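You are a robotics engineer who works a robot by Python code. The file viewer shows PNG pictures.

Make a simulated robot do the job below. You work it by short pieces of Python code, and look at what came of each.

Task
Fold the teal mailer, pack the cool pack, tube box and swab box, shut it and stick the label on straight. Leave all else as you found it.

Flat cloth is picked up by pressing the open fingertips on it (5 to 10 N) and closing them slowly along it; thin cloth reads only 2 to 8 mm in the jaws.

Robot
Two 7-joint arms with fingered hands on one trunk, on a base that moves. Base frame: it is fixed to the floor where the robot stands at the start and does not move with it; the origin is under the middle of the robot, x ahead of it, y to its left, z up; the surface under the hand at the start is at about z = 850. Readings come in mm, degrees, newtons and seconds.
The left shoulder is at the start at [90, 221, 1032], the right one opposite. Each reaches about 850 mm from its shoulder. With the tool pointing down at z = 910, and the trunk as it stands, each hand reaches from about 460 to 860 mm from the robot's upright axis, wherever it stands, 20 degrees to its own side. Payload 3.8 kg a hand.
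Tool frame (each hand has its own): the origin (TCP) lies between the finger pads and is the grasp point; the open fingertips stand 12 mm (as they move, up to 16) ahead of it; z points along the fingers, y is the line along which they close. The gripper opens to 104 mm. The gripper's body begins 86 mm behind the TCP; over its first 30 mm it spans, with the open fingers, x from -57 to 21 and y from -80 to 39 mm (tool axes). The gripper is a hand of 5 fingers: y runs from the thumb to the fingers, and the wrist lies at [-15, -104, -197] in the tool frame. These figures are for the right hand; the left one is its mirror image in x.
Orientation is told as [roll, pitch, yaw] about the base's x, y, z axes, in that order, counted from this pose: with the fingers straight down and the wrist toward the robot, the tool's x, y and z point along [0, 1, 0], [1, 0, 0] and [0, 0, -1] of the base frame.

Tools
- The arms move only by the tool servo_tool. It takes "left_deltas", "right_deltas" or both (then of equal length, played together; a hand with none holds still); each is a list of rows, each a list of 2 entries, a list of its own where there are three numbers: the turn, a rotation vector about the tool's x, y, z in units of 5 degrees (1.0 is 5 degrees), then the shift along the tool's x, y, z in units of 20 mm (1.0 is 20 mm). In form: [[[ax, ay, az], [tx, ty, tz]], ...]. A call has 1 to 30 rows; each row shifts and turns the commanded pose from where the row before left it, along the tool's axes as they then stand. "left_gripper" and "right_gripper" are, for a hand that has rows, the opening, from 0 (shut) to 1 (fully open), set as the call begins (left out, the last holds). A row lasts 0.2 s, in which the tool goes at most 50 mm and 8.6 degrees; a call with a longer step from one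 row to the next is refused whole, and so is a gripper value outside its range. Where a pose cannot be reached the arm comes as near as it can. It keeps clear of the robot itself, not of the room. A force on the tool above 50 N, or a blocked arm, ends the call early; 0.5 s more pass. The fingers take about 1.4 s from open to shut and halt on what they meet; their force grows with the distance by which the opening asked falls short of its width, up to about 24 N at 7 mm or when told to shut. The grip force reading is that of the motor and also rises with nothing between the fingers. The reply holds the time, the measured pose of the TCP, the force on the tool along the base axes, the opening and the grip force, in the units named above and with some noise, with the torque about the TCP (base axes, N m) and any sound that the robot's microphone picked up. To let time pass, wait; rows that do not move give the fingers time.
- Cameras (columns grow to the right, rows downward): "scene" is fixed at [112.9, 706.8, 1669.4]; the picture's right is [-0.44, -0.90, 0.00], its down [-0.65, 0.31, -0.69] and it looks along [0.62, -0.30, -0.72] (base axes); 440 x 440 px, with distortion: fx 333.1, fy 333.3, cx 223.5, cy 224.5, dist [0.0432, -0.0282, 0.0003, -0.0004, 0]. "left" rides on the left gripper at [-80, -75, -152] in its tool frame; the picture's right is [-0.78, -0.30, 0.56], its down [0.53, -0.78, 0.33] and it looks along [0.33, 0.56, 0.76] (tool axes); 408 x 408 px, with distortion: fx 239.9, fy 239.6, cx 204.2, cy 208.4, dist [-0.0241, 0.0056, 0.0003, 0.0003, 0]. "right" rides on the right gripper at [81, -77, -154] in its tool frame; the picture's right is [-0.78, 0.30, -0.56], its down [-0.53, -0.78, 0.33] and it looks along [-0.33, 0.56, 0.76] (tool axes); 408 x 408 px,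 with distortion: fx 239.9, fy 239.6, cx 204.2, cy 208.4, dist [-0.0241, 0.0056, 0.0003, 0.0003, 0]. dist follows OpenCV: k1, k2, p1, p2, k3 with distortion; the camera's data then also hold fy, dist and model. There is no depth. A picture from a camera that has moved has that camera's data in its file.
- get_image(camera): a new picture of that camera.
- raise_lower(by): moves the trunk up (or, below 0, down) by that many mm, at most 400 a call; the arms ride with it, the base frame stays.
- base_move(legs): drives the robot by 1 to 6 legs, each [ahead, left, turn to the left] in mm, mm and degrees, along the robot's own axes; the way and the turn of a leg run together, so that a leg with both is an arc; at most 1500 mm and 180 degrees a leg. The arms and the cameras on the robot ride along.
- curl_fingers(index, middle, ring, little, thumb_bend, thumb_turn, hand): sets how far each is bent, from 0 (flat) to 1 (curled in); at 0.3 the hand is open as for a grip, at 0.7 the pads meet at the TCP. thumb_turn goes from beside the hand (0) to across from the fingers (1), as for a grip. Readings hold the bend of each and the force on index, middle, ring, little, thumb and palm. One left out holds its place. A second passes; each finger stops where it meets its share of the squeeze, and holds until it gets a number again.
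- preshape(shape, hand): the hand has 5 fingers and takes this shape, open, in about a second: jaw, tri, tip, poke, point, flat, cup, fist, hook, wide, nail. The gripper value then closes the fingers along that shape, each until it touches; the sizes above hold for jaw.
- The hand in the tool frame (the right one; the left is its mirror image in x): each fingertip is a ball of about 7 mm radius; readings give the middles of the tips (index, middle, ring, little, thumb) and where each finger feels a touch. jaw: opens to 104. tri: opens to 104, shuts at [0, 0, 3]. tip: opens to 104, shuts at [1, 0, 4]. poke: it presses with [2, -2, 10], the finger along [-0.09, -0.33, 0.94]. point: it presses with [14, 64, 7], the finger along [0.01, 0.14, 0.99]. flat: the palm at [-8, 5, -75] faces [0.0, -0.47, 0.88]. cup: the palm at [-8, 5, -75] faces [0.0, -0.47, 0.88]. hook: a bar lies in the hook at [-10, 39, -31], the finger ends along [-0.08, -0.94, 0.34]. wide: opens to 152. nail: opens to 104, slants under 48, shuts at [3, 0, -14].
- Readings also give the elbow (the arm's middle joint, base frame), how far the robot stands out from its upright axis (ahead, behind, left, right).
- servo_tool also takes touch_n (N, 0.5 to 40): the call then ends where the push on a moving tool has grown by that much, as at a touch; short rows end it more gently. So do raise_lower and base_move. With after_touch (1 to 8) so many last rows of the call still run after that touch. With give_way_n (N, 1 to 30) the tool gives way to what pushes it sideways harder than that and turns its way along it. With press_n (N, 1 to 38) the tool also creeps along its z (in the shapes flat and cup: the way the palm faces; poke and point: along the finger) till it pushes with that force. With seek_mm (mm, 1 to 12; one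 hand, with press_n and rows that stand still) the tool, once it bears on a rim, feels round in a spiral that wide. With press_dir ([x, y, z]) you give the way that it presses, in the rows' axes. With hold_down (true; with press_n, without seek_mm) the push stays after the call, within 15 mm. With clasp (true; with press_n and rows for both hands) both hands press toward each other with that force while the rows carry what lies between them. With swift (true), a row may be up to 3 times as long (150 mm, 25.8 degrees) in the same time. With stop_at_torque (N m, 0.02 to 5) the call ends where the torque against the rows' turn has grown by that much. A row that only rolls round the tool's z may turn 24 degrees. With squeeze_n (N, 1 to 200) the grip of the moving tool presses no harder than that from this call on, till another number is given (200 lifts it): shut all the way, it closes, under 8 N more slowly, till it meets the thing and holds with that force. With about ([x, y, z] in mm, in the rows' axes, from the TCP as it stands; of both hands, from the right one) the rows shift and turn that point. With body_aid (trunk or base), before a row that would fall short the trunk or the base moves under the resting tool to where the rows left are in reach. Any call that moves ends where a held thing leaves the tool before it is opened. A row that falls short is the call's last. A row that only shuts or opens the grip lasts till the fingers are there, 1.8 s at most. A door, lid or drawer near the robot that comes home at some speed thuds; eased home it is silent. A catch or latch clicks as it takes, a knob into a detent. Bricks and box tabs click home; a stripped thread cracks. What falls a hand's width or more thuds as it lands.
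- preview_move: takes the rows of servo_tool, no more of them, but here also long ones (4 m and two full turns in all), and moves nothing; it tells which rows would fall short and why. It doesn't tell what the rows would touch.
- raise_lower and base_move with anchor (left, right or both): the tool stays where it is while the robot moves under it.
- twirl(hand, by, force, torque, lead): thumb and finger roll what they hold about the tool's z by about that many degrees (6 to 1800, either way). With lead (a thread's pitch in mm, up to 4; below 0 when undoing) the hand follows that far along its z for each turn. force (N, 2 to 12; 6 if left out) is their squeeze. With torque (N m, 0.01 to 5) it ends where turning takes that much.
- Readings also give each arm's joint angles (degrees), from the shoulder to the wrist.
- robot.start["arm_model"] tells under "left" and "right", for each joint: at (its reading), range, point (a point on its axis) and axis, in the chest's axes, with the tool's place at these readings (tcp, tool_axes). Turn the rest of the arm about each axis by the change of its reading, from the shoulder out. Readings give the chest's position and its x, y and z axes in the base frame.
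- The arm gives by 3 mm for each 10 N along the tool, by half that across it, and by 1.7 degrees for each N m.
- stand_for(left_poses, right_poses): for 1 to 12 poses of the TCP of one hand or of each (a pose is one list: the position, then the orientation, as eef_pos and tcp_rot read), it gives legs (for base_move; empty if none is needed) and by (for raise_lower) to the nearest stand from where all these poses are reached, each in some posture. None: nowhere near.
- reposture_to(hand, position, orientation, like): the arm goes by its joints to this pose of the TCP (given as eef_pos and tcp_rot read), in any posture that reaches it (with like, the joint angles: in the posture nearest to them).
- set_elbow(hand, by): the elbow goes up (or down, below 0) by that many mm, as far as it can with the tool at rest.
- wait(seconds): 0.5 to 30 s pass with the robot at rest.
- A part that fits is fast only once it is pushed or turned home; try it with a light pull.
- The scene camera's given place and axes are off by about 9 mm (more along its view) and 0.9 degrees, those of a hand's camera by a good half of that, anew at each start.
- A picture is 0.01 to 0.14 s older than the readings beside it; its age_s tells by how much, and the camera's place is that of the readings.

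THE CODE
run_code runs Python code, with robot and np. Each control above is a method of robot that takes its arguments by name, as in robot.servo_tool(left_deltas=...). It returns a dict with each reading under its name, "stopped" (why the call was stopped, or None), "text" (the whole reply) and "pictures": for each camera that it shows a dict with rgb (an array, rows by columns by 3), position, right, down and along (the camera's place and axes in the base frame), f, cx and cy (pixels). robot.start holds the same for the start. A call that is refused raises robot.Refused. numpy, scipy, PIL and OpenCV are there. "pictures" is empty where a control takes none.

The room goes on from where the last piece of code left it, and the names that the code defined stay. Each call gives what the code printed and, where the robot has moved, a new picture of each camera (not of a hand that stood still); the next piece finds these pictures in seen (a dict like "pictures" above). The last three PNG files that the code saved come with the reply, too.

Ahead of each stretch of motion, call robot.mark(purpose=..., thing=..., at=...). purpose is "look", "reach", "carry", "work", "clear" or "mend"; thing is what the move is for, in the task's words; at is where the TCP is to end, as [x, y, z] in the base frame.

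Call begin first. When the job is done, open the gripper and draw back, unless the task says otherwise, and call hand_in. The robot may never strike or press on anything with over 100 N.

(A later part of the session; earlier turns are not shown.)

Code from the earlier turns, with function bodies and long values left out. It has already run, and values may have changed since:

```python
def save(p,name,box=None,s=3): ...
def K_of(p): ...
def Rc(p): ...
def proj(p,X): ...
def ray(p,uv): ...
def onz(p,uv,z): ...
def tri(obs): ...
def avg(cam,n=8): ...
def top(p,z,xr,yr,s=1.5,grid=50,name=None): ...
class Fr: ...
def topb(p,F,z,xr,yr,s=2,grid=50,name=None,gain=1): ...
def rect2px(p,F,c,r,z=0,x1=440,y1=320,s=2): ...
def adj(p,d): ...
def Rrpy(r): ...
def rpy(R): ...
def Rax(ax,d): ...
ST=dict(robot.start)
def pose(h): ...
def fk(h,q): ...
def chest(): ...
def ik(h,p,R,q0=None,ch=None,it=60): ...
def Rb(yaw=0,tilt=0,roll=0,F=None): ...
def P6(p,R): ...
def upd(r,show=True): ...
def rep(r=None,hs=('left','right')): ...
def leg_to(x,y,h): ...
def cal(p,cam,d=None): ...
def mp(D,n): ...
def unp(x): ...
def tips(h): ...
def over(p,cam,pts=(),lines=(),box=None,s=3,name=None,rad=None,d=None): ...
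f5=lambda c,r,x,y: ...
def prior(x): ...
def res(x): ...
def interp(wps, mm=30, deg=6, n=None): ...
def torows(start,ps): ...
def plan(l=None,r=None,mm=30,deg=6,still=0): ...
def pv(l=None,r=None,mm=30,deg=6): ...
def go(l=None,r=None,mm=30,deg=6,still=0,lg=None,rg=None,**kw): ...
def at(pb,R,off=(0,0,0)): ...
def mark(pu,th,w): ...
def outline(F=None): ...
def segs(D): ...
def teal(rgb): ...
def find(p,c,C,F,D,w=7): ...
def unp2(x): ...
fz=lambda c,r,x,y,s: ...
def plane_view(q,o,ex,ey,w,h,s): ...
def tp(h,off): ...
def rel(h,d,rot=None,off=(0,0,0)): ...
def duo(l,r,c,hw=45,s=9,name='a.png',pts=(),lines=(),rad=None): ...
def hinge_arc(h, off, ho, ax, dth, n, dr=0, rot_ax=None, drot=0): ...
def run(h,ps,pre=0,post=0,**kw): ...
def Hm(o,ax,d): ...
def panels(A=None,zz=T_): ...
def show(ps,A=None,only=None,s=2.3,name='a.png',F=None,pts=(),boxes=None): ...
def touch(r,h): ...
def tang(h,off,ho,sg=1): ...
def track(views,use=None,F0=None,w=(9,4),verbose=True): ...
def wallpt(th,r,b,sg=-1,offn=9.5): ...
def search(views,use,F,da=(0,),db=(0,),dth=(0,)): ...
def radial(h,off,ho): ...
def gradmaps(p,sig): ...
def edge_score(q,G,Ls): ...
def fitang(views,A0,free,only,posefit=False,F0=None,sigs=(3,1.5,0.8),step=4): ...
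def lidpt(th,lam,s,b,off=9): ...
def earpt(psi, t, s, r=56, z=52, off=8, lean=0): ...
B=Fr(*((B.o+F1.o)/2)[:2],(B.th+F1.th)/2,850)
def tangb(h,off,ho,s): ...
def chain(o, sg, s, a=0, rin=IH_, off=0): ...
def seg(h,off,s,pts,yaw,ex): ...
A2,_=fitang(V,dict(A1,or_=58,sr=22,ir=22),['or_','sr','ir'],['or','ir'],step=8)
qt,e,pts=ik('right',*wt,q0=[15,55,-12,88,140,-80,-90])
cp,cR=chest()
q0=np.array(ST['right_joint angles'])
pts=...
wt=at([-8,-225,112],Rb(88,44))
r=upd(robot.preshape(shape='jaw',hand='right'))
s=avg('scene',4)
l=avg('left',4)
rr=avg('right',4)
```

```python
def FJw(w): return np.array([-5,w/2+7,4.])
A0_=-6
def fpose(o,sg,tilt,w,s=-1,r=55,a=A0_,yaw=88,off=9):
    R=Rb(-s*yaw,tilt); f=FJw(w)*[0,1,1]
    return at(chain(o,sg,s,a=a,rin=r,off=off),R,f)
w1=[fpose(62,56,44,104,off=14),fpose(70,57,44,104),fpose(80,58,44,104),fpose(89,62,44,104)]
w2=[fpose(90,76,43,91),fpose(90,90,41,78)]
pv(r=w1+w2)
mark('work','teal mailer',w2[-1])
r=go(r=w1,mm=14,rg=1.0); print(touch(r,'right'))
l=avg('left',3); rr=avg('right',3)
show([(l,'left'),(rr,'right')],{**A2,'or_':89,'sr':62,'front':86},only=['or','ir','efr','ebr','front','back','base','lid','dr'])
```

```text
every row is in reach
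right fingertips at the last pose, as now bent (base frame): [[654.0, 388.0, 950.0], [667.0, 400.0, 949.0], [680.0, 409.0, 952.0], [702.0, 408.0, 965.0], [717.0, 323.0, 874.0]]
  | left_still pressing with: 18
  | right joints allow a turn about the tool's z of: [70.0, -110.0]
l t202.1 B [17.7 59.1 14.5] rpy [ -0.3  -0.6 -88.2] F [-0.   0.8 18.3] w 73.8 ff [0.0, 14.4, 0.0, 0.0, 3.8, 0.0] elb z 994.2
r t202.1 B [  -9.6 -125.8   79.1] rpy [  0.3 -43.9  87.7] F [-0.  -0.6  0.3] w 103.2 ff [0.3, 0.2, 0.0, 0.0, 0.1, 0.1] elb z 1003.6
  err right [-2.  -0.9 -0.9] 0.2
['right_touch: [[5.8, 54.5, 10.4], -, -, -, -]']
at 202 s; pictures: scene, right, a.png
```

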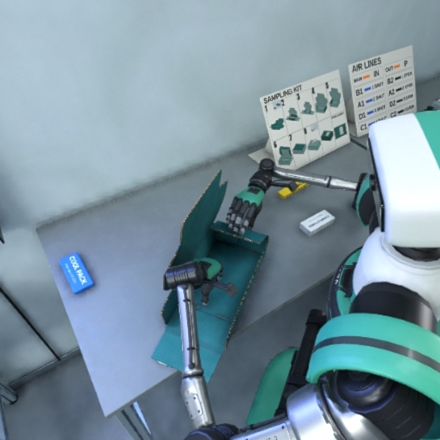

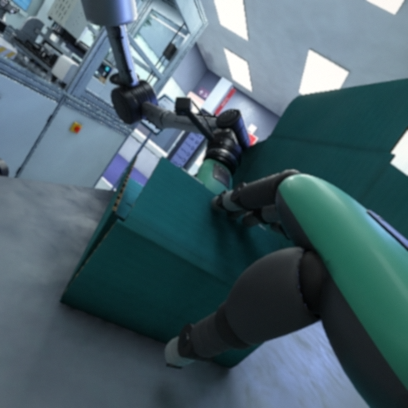

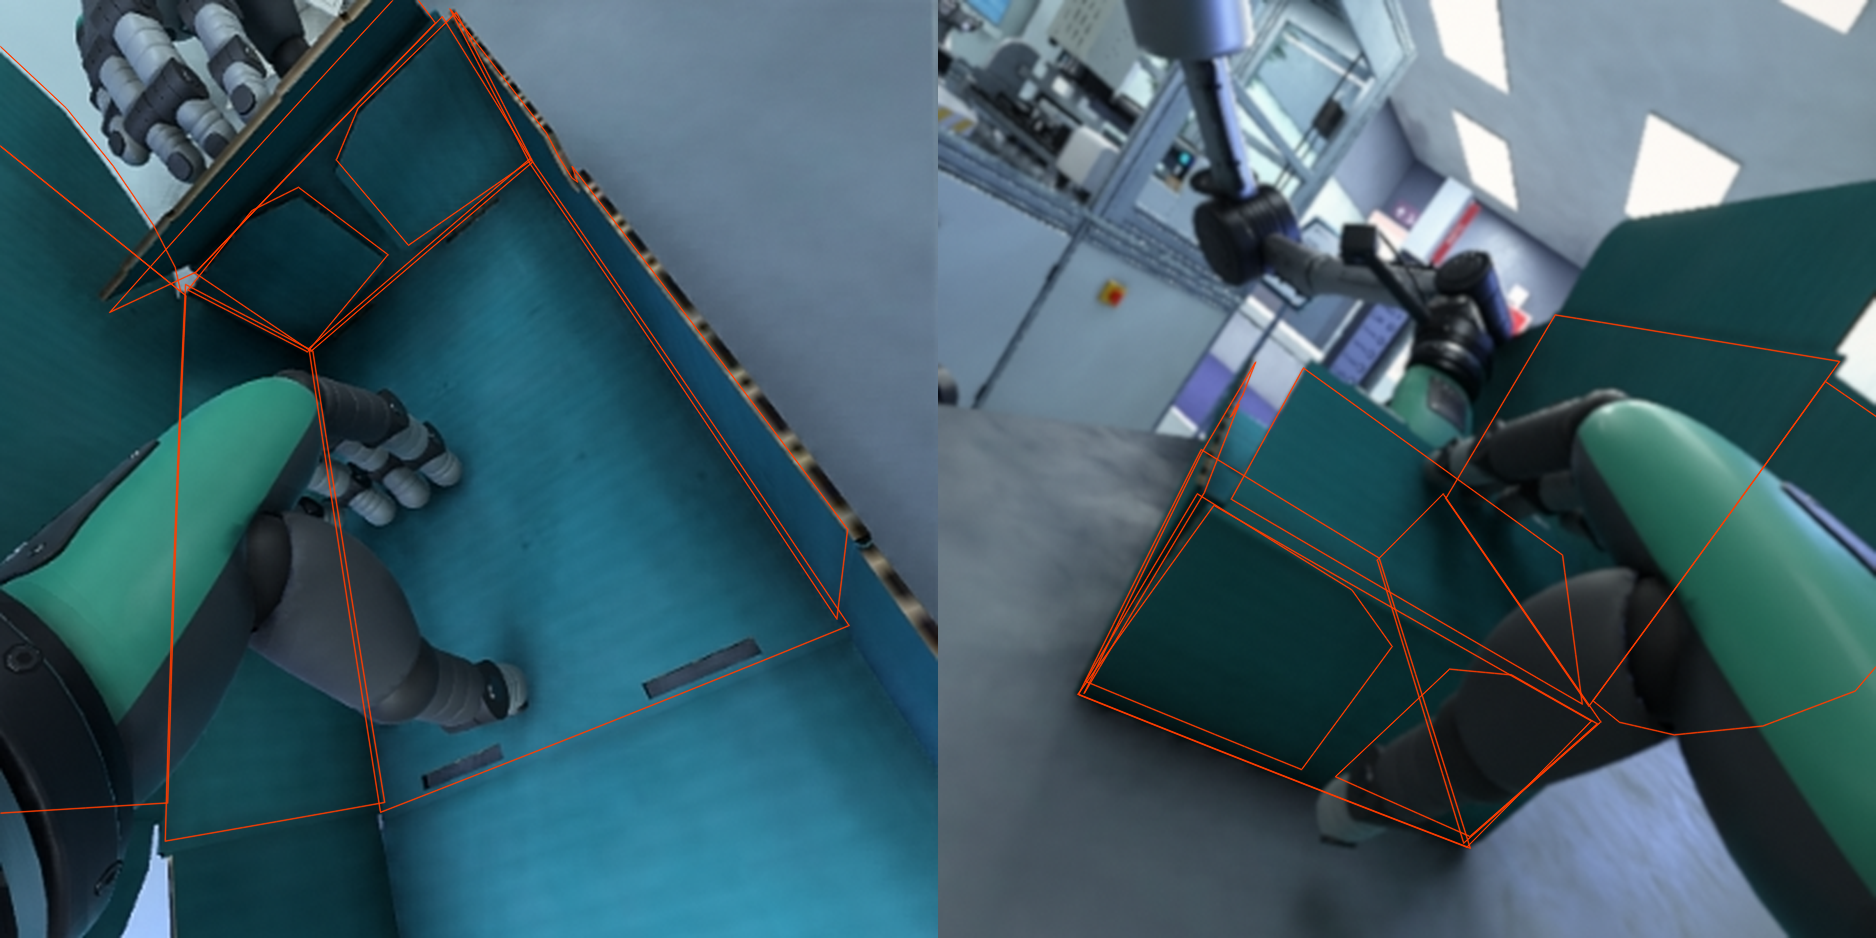

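```python
r=go(r=w2,mm=14,rg=78/104); print(touch(r,'right'))
print(np.round([B.l(t) for t in tips('right')],1))
w3=[fpose(90,105,33,69),fpose(90,120,25,60)]
if np.linalg.norm(ST['right_ft_force'])<8:
    r=go(r=w3,mm=12,rg=60/104); print(touch(r,'right'))
    print(np.round([B.l(t) for t in tips('right')],1))
l=avg('left',3); rr=avg('right',3)
show([(l,'left'),(rr,'right')],{**A2,'or_':90,'sr':120,'front':86},only=['or','ir','efr','ebr','front','back','base','lid','dr'])
```

```text
| left_still pressing with: 18
  | right joints allow a turn about the tool's z of: [110.0, -120.0]
l t203.0 B [17.9 58.7 14.3] rpy [ -0.3  -0.5 -88.2] F [-0.2  0.3 19. ] w 71.8 ff [0.1, 14.3, 0.1, 0.0, 4.3, 0.0] elb z 997.0
r t203.0 B [  -6.3 -103.4   65.2] rpy [  0.  -41.4  88. ] F [-0.1 -1.   1.1] w 92.3 ff [1.0, 0.0, 0.0, 0.0, 0.5, 0.0] elb z 999.8
  err right [ 1.  -0.4  0.9] 0.4
['right_touch: [[6.5, 46.5, 8.1], -, -, -, [0.2, -40.9, 9.4]]']
[[ -10.6  -61.8   95.3]
 [   6.1  -62.7   96.5]
 [  22.4  -66.7   97.3]
 [  37.5  -78.6  107.8]
 [  -7.  -134.5   31.3]]
STOPPED: stopped in row 3 (right hand): the held thing left the tool; the commanded pose is now the measured one
  | left_still pressing with: 18
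  | right joints allow a turn about the tool's z of: [50.0, -120.0]
  | stopped in row 3 (right hand): the held thing left the tool; the commanded pose is now the measured one
l t204.1 B [17.8 58.7 14.5] rpy [ -0.3  -0.6 -88.2] F [-0.6 -0.4 18. ] w 72.1 ff [0.1, 13.6, 0.1, 0.0, 4.8, 0.1] elb z 997.0
r t204.1 B [  -8.6 -101.1   56.6] rpy [ -0.4 -31.6  88.2] F [1.6 0.2 1.2] w 83.8 ff [1.3, 0.1, 0.0, 0.0, 0.0, 0.0] elb z 1015.3
  err right [-1.4  1.6  7.3] 6.6
['right_touch: [[6.3, 43.4, 8.9], -, -, -, -]']
[[ -13.4  -58.9   77.6]
 [   3.7  -58.    78.6]
 [  19.9  -63.    79.1]
 [  35.4  -70.9   92.9]
 [  -9.8 -136.1   30.6]]
at 204 s; pictures: scene, right, a.png
```

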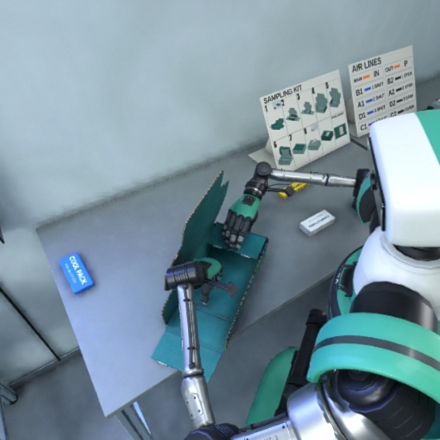

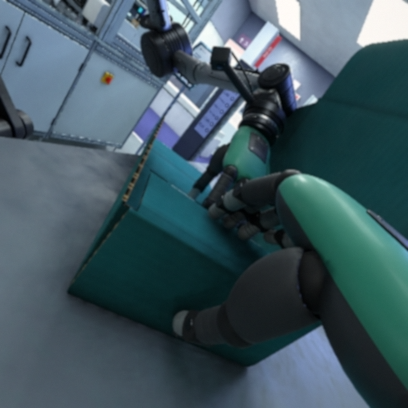

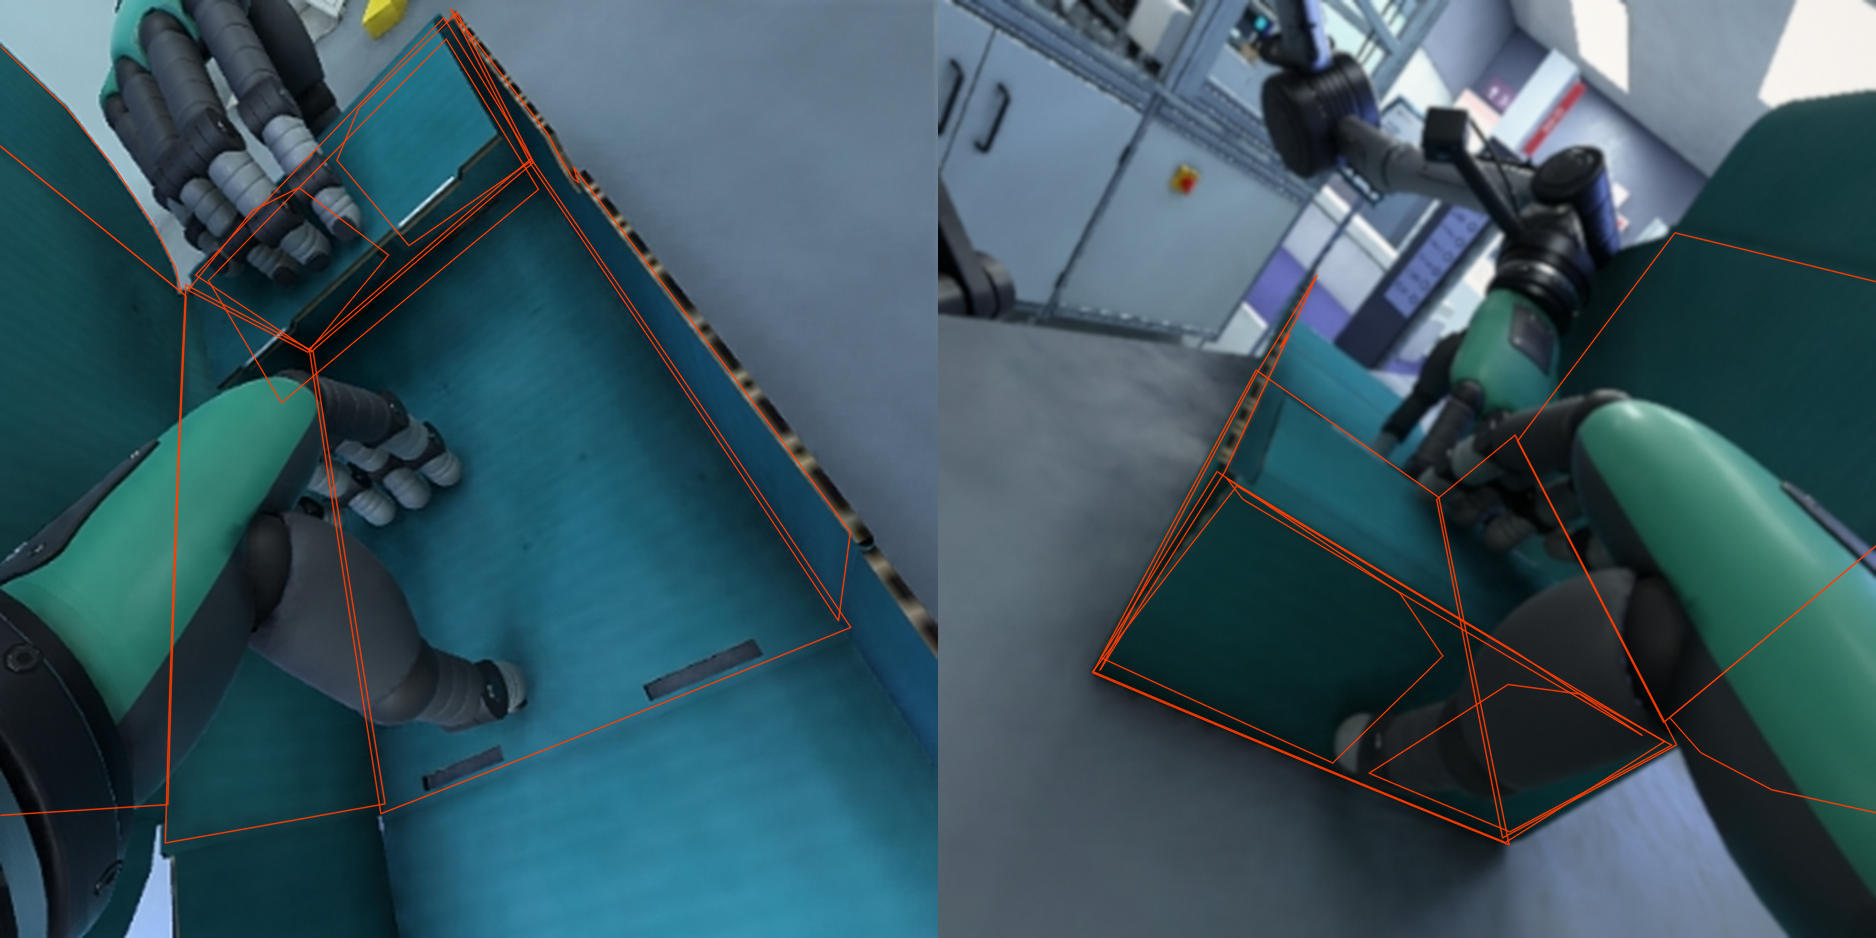

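```python
def TJw(w): return np.array([0,-w/2-7,2.5])
def tpose(tilt,w,s=-1,b=134,z=31,a=A0_,yaw=88):
    return at([a,s*b,z],Rb(-s*yaw,tilt),TJw(w))
w3=[tpose(22,66)]
mark('work','teal mailer',tpose(0,12))
r=go(r=w3,mm=8,deg=3,rg=56/104); print(touch(r,'right'))
print(np.round([B.l(t) for t in tips('right')],1),ST['right_bend'],ST['right_gripper_force'])
```

```text
STOPPED: stopped in row 4 (right hand): the held thing left the tool; the commanded pose is now the measured one
  | left_still pressing with: 18
  | right joints allow a turn about the tool's z of: [50.0, -130.0]
  | stopped in row 4 (right hand): the held thing left the tool; the commanded pose is now the measured one
l t205.3 B [17.9 58.6 14.3] rpy [ -0.2  -0.4 -88.3] F [-0.5 -0.6 18.6] w 72.2 ff [0.0, 12.6, 0.1, 0.0, 5.6, 0.0] elb z 995.0
r t205.3 B [  -6.  -100.5   51.9] rpy [  0.1 -25.8  88.1] F [1.2 0.3 0.6] w 79.2 ff [1.3, 0.1, 0.0, 0.1, 0.4, 0.0] elb z 1021.9
  err right [-1.2 -2.6  3.6] 3.8
['right_touch: [[6.7, 41.0, 9.2], -, -, -, -]']
[[ -10.7  -58.3   68.3]
 [   7.1  -56.2   68.5]
 [  23.1  -62.1   68.6]
 [  37.8  -67.8   82.7]
 [  -6.8 -135.5   30.4]] [0.4, 0.4, 0.43, 0.43, 0.4, 0.99] 5.7
at 205 s; pictures: scene, right
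```

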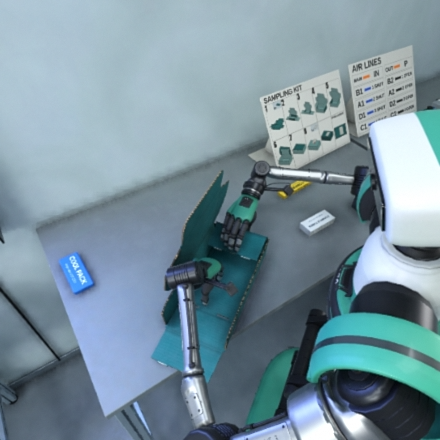

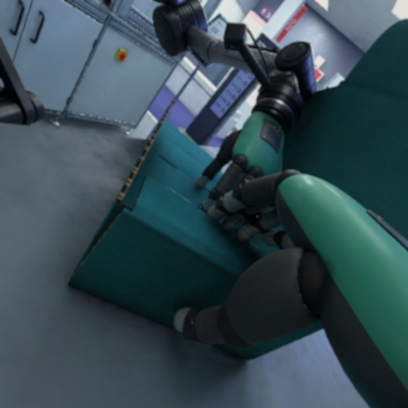

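```python
r=upd(robot.curl_fingers(hand='right',index=0.6,middle=0.6,ring=0.6,little=0.6)); print(touch(r,'right'))
print(np.round([B.l(t) for t in tips('right')],1),ST['right_bend'],ST['right_gripper_force'])
```

```text
| left_mean force: [0.46, -0.41, 18.06]
  | left_still pressing with: 18
  | right_mean force: [-0.69, 1.34, 1.61]
l t206.5 B [17.8 58.7 14.6] rpy [ -0.2  -0.5 -88.3] F [-0.  -2.  18.7] w 73.4 ff [0.0, 13.1, 0.0, 0.0, 5.4, 0.1] elb z 994.2
r t206.5 B [ -6.9 -98.7  50.5] rpy [ -0.1 -25.7  88.3] F [0.3 3.1 1.4] w 54.6 ff [0.1, 1.0, 2.4, 0.1, 1.1, 0.0] elb z 1018.2
['right_touch: [-, [-11.2, 15.2, 7.3], [-29.0, 13.5, 2.8], -, [0.0, -35.3, 6.1]]']
[[ -11.8  -71.4   58.9]
 [   4.3  -78.7   55.5]
 [  22.2  -83.6   59.1]
 [  41.7  -69.    79. ]
 [  -7.9 -134.4   30. ]] [0.53, 0.6, 0.63, 0.45, 0.45, 0.99] 1.9
at 207 s; pictures: scene, right
```

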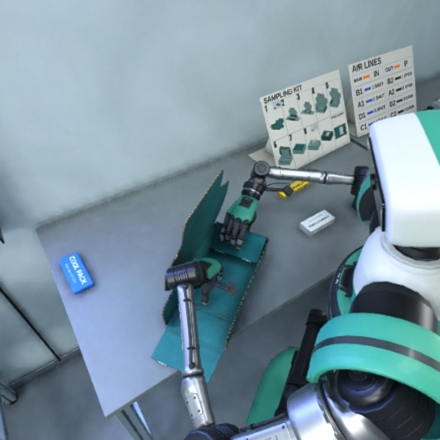

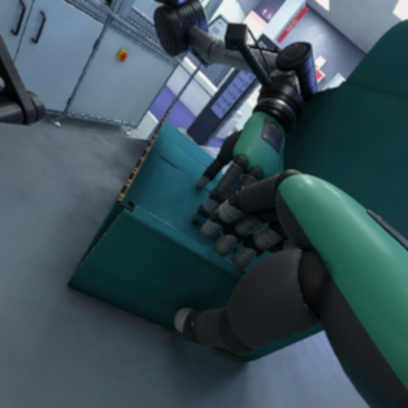

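```python
T=np.array(ST['right_fingertips'][4],float)
w=[at([-6,-134.5,35],Rb(88,7),T)]
r=go(r=w,mm=8,deg=4); print(touch(r,'right'))
print(np.round([B.l(t) for t in tips('right')],1),ST['right_bend'])
if not r['stopped']:
    r=upd(robot.curl_fingers(hand='right',index=0.73,middle=0.73,ring=0.73,little=0.6)); print(touch(r,'right'))
    print(np.round([B.l(t) for t in tips('right')],1),ST['right_bend'],ST['right_gripper_force'])
l=avg('left',3); rr=avg('right',3)
show([(l,'left'),(rr,'right')],{**A2,'or_':90,'sr':158,'front':86},only=['or','ir','front','back','base','lid','dr'])
```

```text
| left_still pressing with: 18
  | right joints allow a turn about the tool's z of: [130.0, -140.0]
l t208.0 B [17.8 58.7 14.4] rpy [ -0.2  -0.4 -88.3] F [ 0.2 -1.8 17.2] w 74.6 ff [0.1, 12.7, 0.0, 0.1, 5.5, 0.0] elb z 993.6
r t208.0 B [ -3.5 -93.4  44. ] rpy [ 0.1 -7.3 88. ] F [0.3 1.2 0.7] w 54.3 ff [0.0, 2.3, 0.0, 0.0, 1.1, 0.0] elb z 1033.0
  err right [1.1 0.7 1. ] 0.3
['right_touch: [-, [-14.0, 17.8, 11.8], -, -, [0.8, -34.2, 4.2]]']
[[  -8.2  -64.8   43.4]
 [   7.8  -72.9   42.3]
 [  24.7  -73.9   46.9]
 [  43.5  -63.6   57.7]
 [  -4.9 -133.8   35.8]] [0.53, 0.6, 0.59, 0.5, 0.45, 0.99]
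  | left_mean force: [0.08, 0.21, 17.99]
  | left_still pressing with: 18
  | right_mean force: [-0.94, 1.39, 0.77]
l t209.4 B [17.9 59.  14.6] rpy [ -0.2  -0.6 -88.2] F [ 0.3  0.1 18.4] w 75.1 ff [0.0, 14.0, 0.0, 0.0, 4.4, 0.0] elb z 996.3
r t209.4 B [ -3.4 -92.9  44. ] rpy [ 0.1 -7.3 88. ] F [0.8 2.1 0. ] w 28.7 ff [0.1, 3.3, 0.1, 0.0, 1.2, 0.1] elb z 1032.1
['right_touch: [-, [-14.5, -6.6, 3.1], -, -, [0.8, -34.3, 4.4]]']
[[  -8.8  -90.7   43.9]
 [   7.2  -94.6   47.2]
 [  22.   -95.8   50. ]
 [  40.   -73.3   58.5]
 [  -4.8 -133.2   35.8]] [0.72, 0.74, 0.74, 0.59, 0.5, 0.99] 1.7
at 209 s; pictures: scene, right, a.png
```

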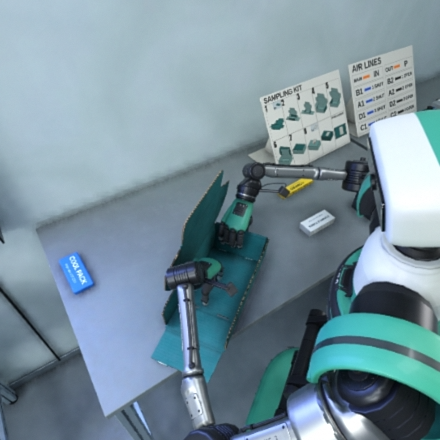

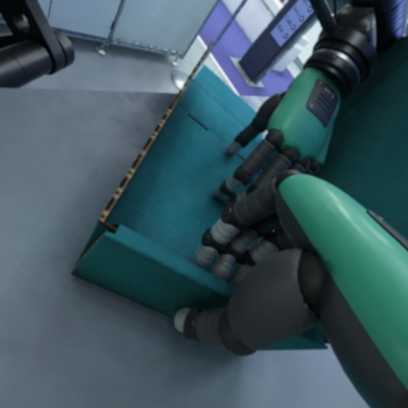

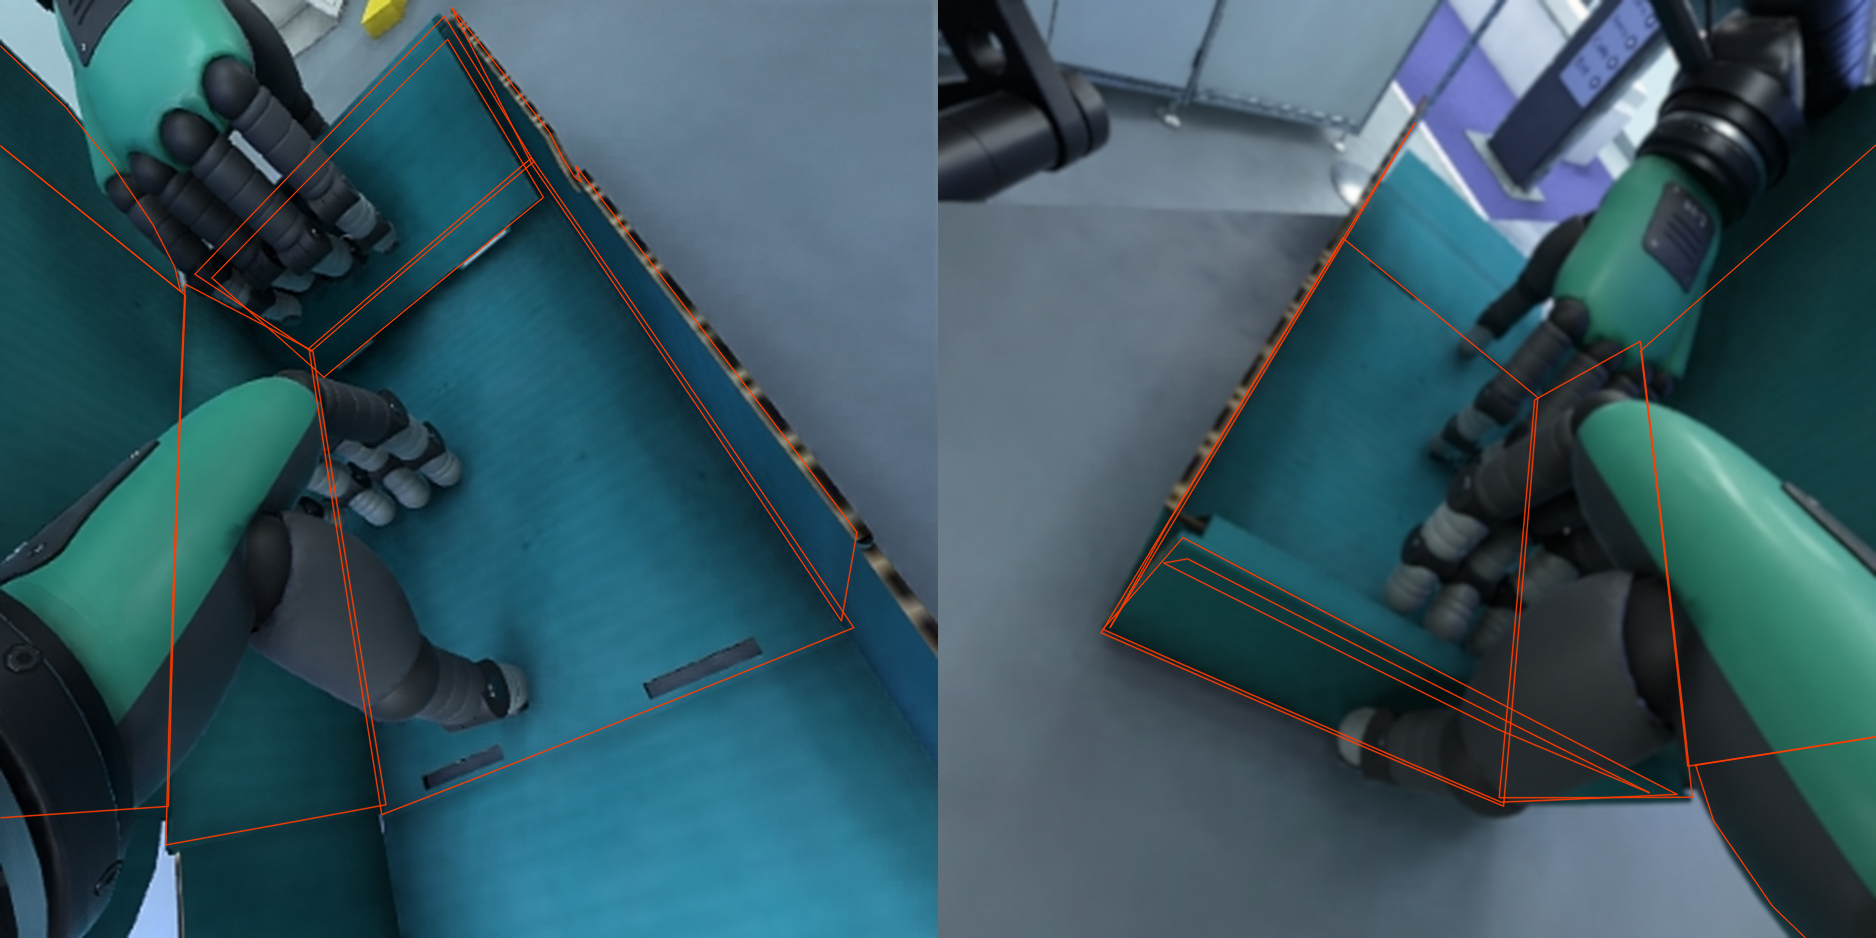

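```python
w=[at([-4,-108,38],Rb(88,3))]
r=go(r=w,mm=3.5,deg=3,rg=0.0,squeeze_n=16); print(touch(r,'right'))
print(np.round([B.l(t) for t in tips('right')],1),ST['right_bend'],ST['right_gripper_force'])
print(r['text'][:1500])
```

```text
| left_still pressing with: 18
  | right joints allow a turn about the tool's z of: [130.0, -150.0]
l t210.8 B [17.3 60.5 14.5] rpy [ -0.2  -0.6 -88.2] F [-0.   0.1 18.8] w 73.5 ff [0.0, 13.8, 0.0, 0.1, 5.1, 0.0] elb z 996.3
r t210.8 B [  -4.1 -107.    40.1] rpy [-0.1 -2.8 88.1] F [0.2 5.2 4.4] w 10.9 ff [11.5, 4.4, 4.4, 1.0, 14.2, 0.1] elb z 1040.6
  err right [-0.1  1.   2.1] 0.3
['right_touch: [[5.4, 2.8, 4.9], [-11.2, 3.0, 4.7], [-28.2, 3.4, 1.3], [-42.9, 0.2, -9.5], [-0.5, -19.9, 2.8]]']
[[  -8.9  -99.6   37.1]
 [   6.4  -98.2   37.6]
 [  24.2 -101.5   40.5]
 [  39.3 -104.4   52.9]
 [  -4.6 -131.6   36.3]] [0.7, 0.7, 0.7, 0.71, 0.57, 1.0] 16.1
time: 210.8
left_eef_pos: [598.3, 496.5, 864.5]
left_tcp_rot: [-0.2, -0.6, -46.3]
left_ft_force: [-0.1, 0.1, 18.8]
left_still pressing with: 18
left_moment: [-0.16, -0.35, 0.02]
left_grip_width: 73.5
left_gripper_force: 0.0
left_shape: jaw
left_bend: [0.42, 0.41, 0.42, 0.43, 0.42, 0.99]
left_finger forces: [0.0, 13.8, 0.0, 0.1, 5.1, 0.0]
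left_fingertips: [[-6.3, 44.3, 4.9], [10.9, 44.7, 3.3], [27.8, 44.0, 1.0], [42.2, 45.2, -13.4], [0.3, -44.3, 2.7]]
left_touch: [-, [10.0, 44.9, 12.2], -, -, [-4.4, -48.8, 11.3]]
left_joint angles: [47.2, 32.5, -53.5, 107.0, 71.1, -71.7, -29.8]
left_elbow: [224.5, 653.8, 996.3]
right_eef_pos: [694.1, 357.4, 890.1]
right_tcp_rot: [-0.1, -2.8, 130.0]
right_ft_force: [-3.3, 4.0, 4.4]
right_moment: [0.08, 0.05, 0.16]
right_grip_width: 10.9
right_gripper_force: 16.1
right_shape: jaw
right_bend: [0.7, 0.7, 0.7, 0.71, 0.57, 1.0]
right_finger forces: [11.5, 4.4, 4.4, 1.0, 14.2, 0.1]
right_fingertips: [[5.0, 7.1, 3.3], [-10.2, 9.0, 3.0], [-28.1, 6.4, 0.0], [-43.3, 4.6, -12.5], [-0.3, -24.8, 2.6]]
right_touch: [[5.4, 2.8, 4.9], [-11.2, 3.0, 4.7], [-28.2, 3.4, 1.3], [-42.9, 0.2, -9.5], [-0.5, -19.9, 2.8]]
right_joint angles: [32.7, 57.5, -31.8, 112.6, 95.3, -76.1, -55.7]
right_elbow: [673.4, -27.7, 1040.6]
right joints allow a turn about the tool's z of: [130.0, -150.0]
trunk travel left (down, up): [-256.0, 201.0]
robot x, y, heading: [273.6, 236.5, 39.3]
stands out: [478.0, 331.0, 434.0, 538.0]
chest position: [273.9, 237.7, 1184.6]
chest axes: [[0.770
at 211 s; pictures: scene, right
```

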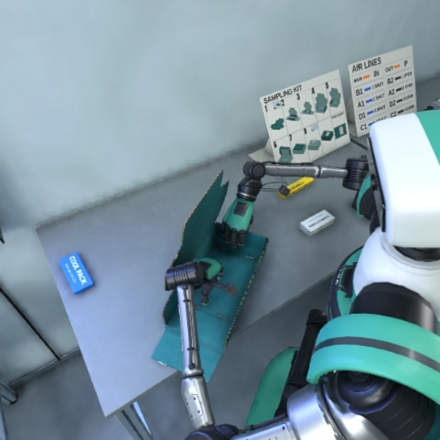

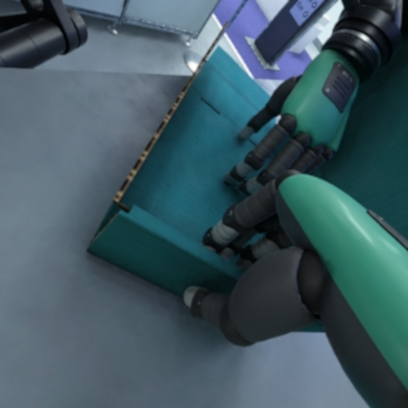

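```python
l=avg('left',6); rr=avg('right',6)
show([(l,'left'),(rr,'right')],{**A2,'or_':90,'sr':165,'front':86},only=['base'],boxes=[(70,0,270,200),(60,150,260,350)])
print([x for x in r['text'].split('\n') if 'sound' in x or 'click' in x])
```

```text
[]
at 211 s; pictures: a.png
```

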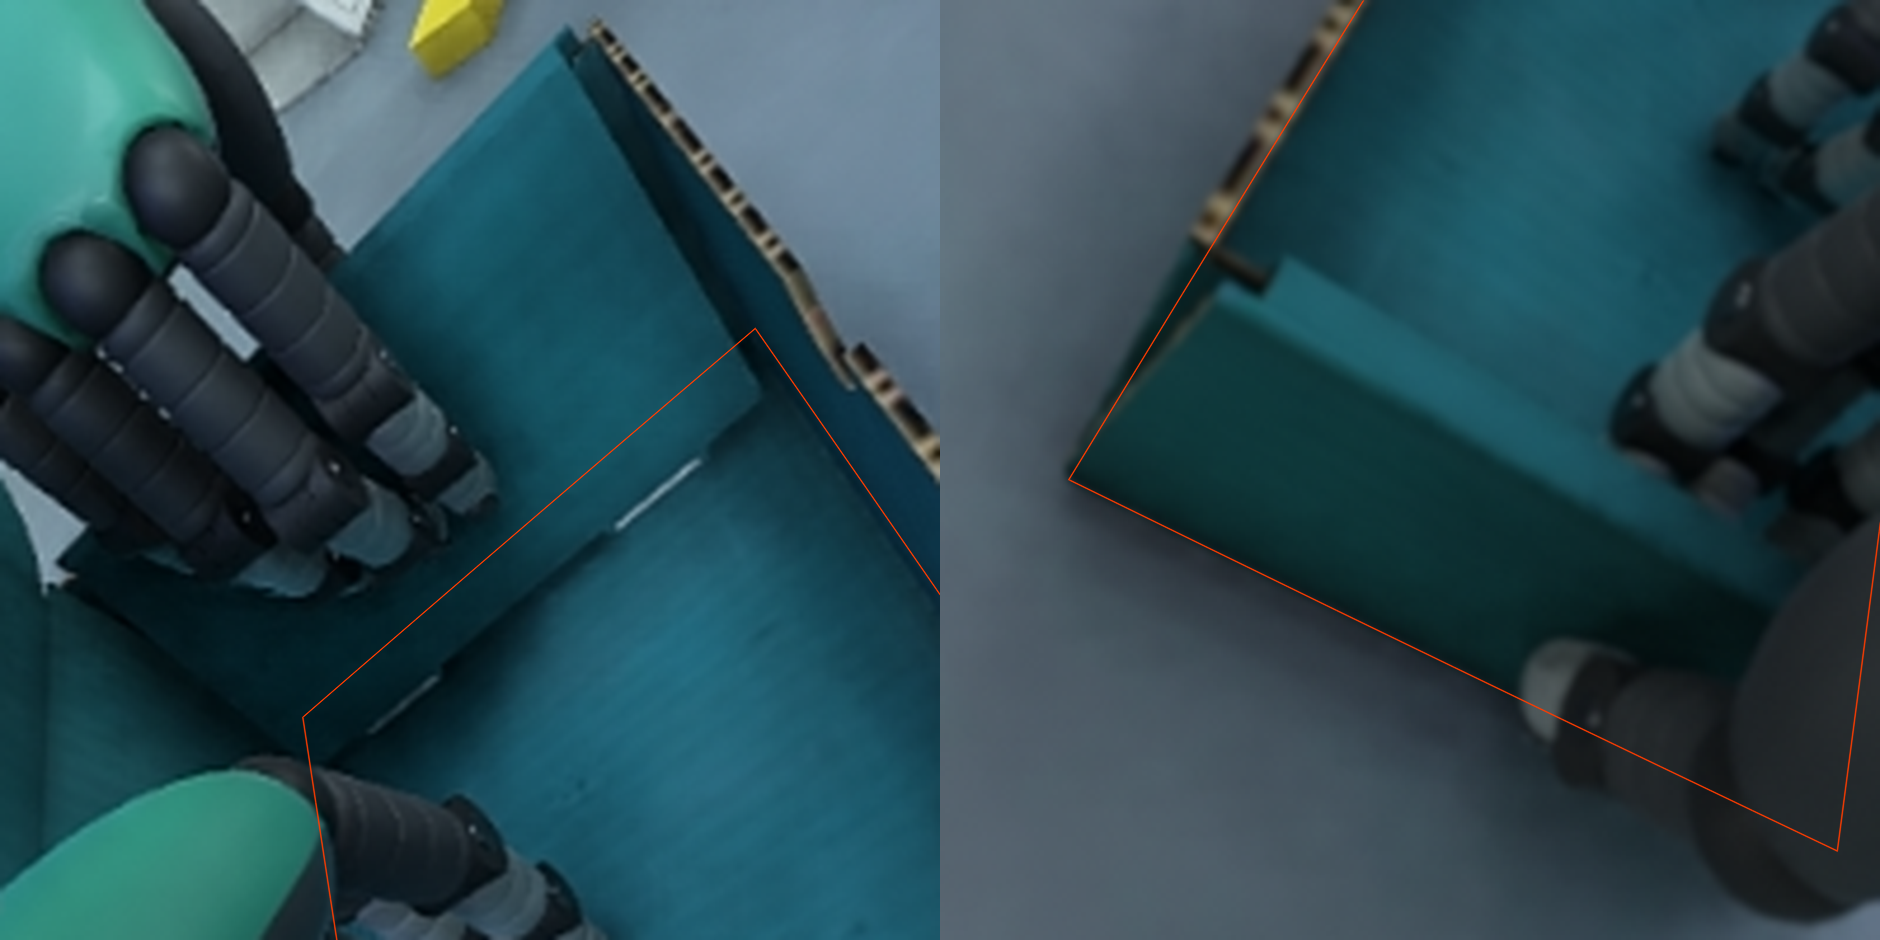

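```python
w=[rel('right',[0,-7,1.5])]
r=go(r=w,mm=2,deg=3,rg=0.0,squeeze_n=200,still=1); print(touch(r,'right'))
print(np.round([B.l(t) for t in tips('right')],1),ST['right_bend'],ST['right_gripper_force'])
print([x for x in r['text'].split('\n') if 'sound' in x or 'click' in x])
l=avg('left',4); rr=avg('right',4)
show([(l,'left'),(rr,'right')],{**A2,'or_':90,'sr':165,'front':86},only=['base'],boxes=[(70,0,270,200),(60,150,260,350)])
```

```text
| left_still pressing with: 18
  | right joints allow a turn about the tool's z of: [130.0, -140.0]
l t212.3 B [16.4 57.6 14.6] rpy [ -0.4  -0.6 -88.3] F [-1.3 -4.1 17.1] w 72.6 ff [0.1, 13.2, 0.0, 0.1, 3.8, 0.0] elb z 997.6
r t212.3 B [  -4.9 -111.6   40.2] rpy [-0.1 -3.2 88.1] F [ 0.9 10.1 -0.5] w 8.9 ff [17.4, 7.1, 5.3, 1.7, 20.7, 0.0] elb z 1039.1
  err right [-0.8  2.4 -1.4] 0.4
['right_touch: [[7.9, 2.5, 5.0], [-11.8, 3.3, 5.0], [-27.4, 3.1, 1.0], [-41.9, -0.1, -10.0], [1.0, -18.8, 3.1]]']
[[ -13.3 -104.7   37. ]
 [   5.6 -102.8   37.7]
 [  22.4 -105.2   40.6]
 [  37.1 -109.    52.4]
 [  -7.1 -135.9   35.5]] [0.7, 0.7, 0.7, 0.71, 0.56, 1.0] 23.5
[]
at 212 s; pictures: scene, right, a.png
```

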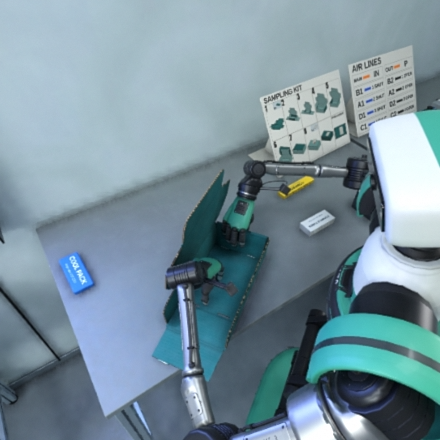

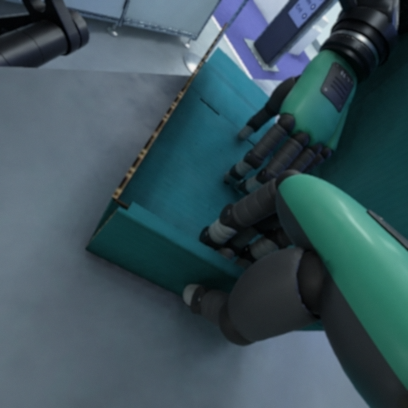

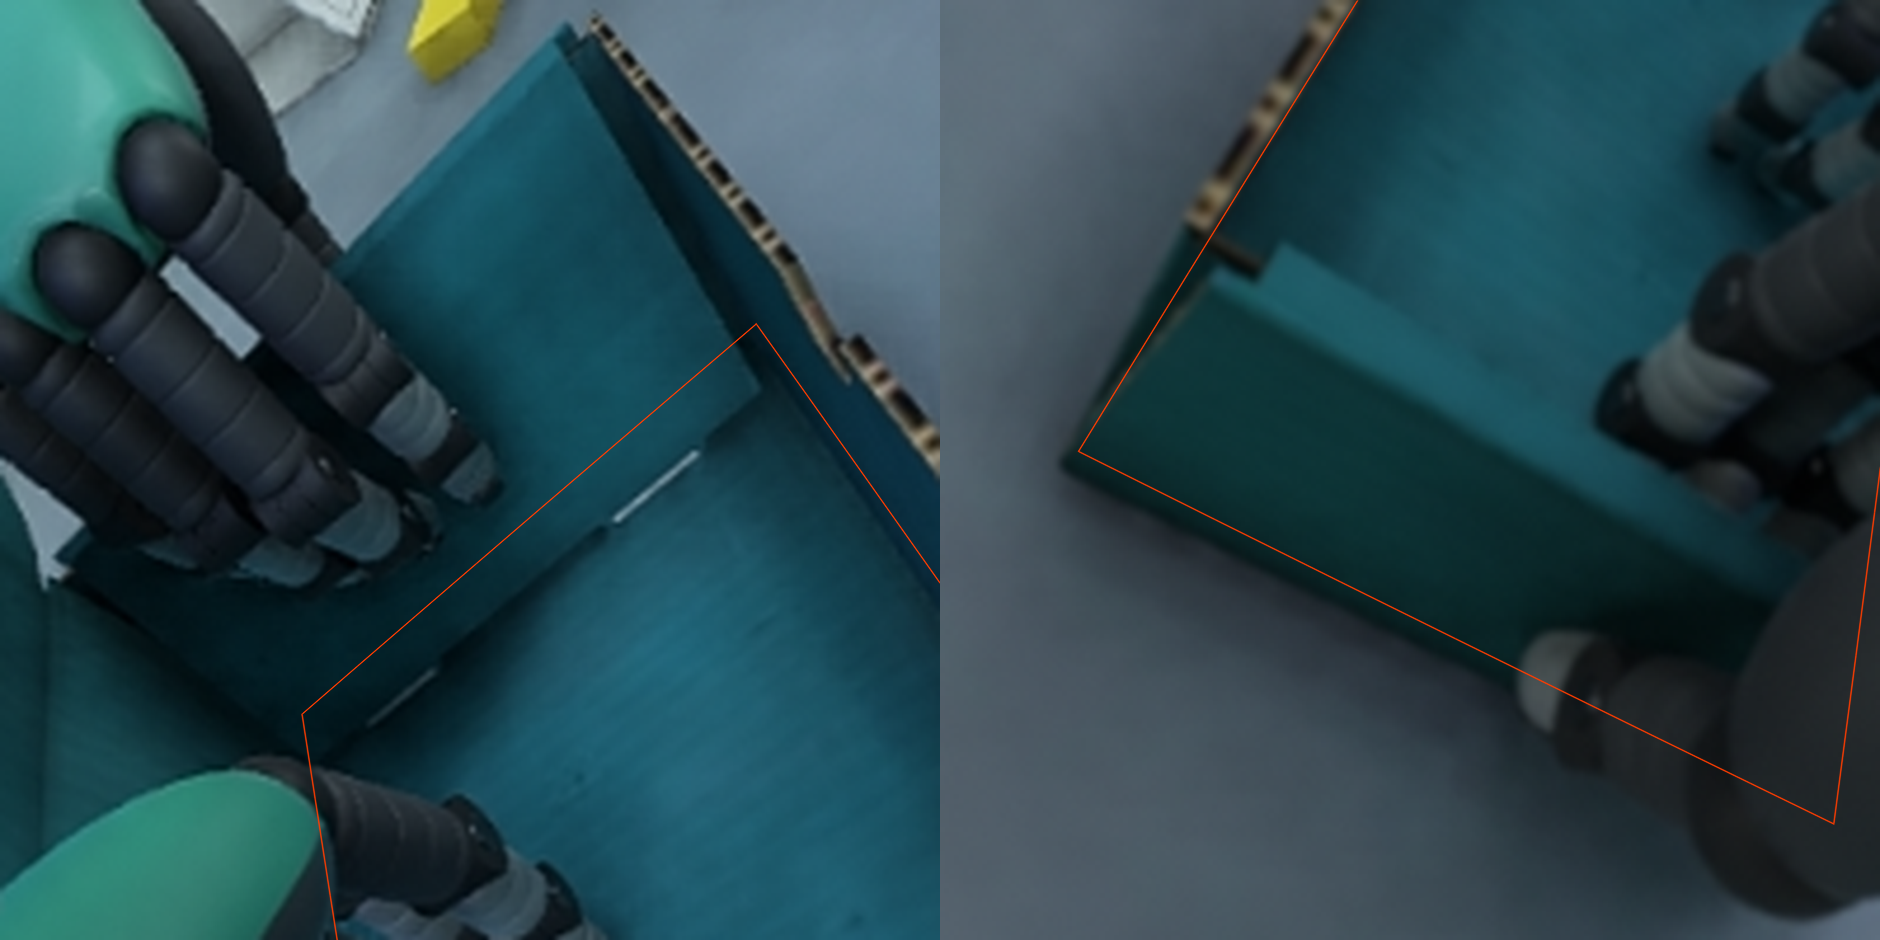

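```python
T=np.array(ST['right_fingertips'][4],float)
w=[rel('right',[0,4,0.5],rot=Rax('x',9),off=T)]
print(np.round(B.l(w[0][0]),1),np.round(rpy(B.R.T@w[0][1]),1))
r=go(r=w,mm=2,deg=2,still=1); print(touch(r,'right'))
print(np.round([B.l(t) for t in tips('right')],1),ST['right_bend'],ST['right_gripper_force'])
print([x for x in r['text'].split('\n') if 'sound' in x or 'click' in x])
l=avg('left',4); rr=avg('right',4)
show([(l,'left'),(rr,'right')],{**A2,'or_':90,'sr':165,'front':86},only=['base'],boxes=[(70,0,270,200),(60,150,260,350)])
```

```text
[  -4.9 -108.7   44.4] [  0.2 -12.2  88.1]
  | left_still pressing with: 18
  | right joints allow a turn about the tool's z of: [190.0, -140.0]
l t214.0 B [16.5 57.9 14. ] rpy [ -0.4  -0.4 -88.4] F [-0.5 -4.1 18. ] w 77.4 ff [0.0, 12.9, 0.1, 0.0, 4.7, 0.0] elb z 997.6
r t214.0 B [  -4.2 -114.1   41.4] rpy [  0.1 -11.6  87.6] F [-1.3  0.1  0.4] w 7.4 ff [9.9, 2.9, 2.6, 2.8, 19.5, 0.0] elb z 1036.6
  err right [ 0.7 -5.5 -3. ] 0.8
['right_touch: [[6.6, -2.0, 3.0], [-10.3, -0.2, 1.9], [-26.9, 0.1, -0.9], [-42.4, 0.4, -11.6], [1.7, -16.4, 2.3]]']
[[ -10.9 -110.3   39.6]
 [   6.8 -110.7   39.1]
 [  23.2 -110.5   43.8]
 [  37.3 -113.1   54.2]
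 [  -5.7 -134.5   34.7]] [0.71, 0.71, 0.71, 0.71, 0.58, 1.0] 23.8
[]
at 215 s; pictures: scene, right, a.png
```

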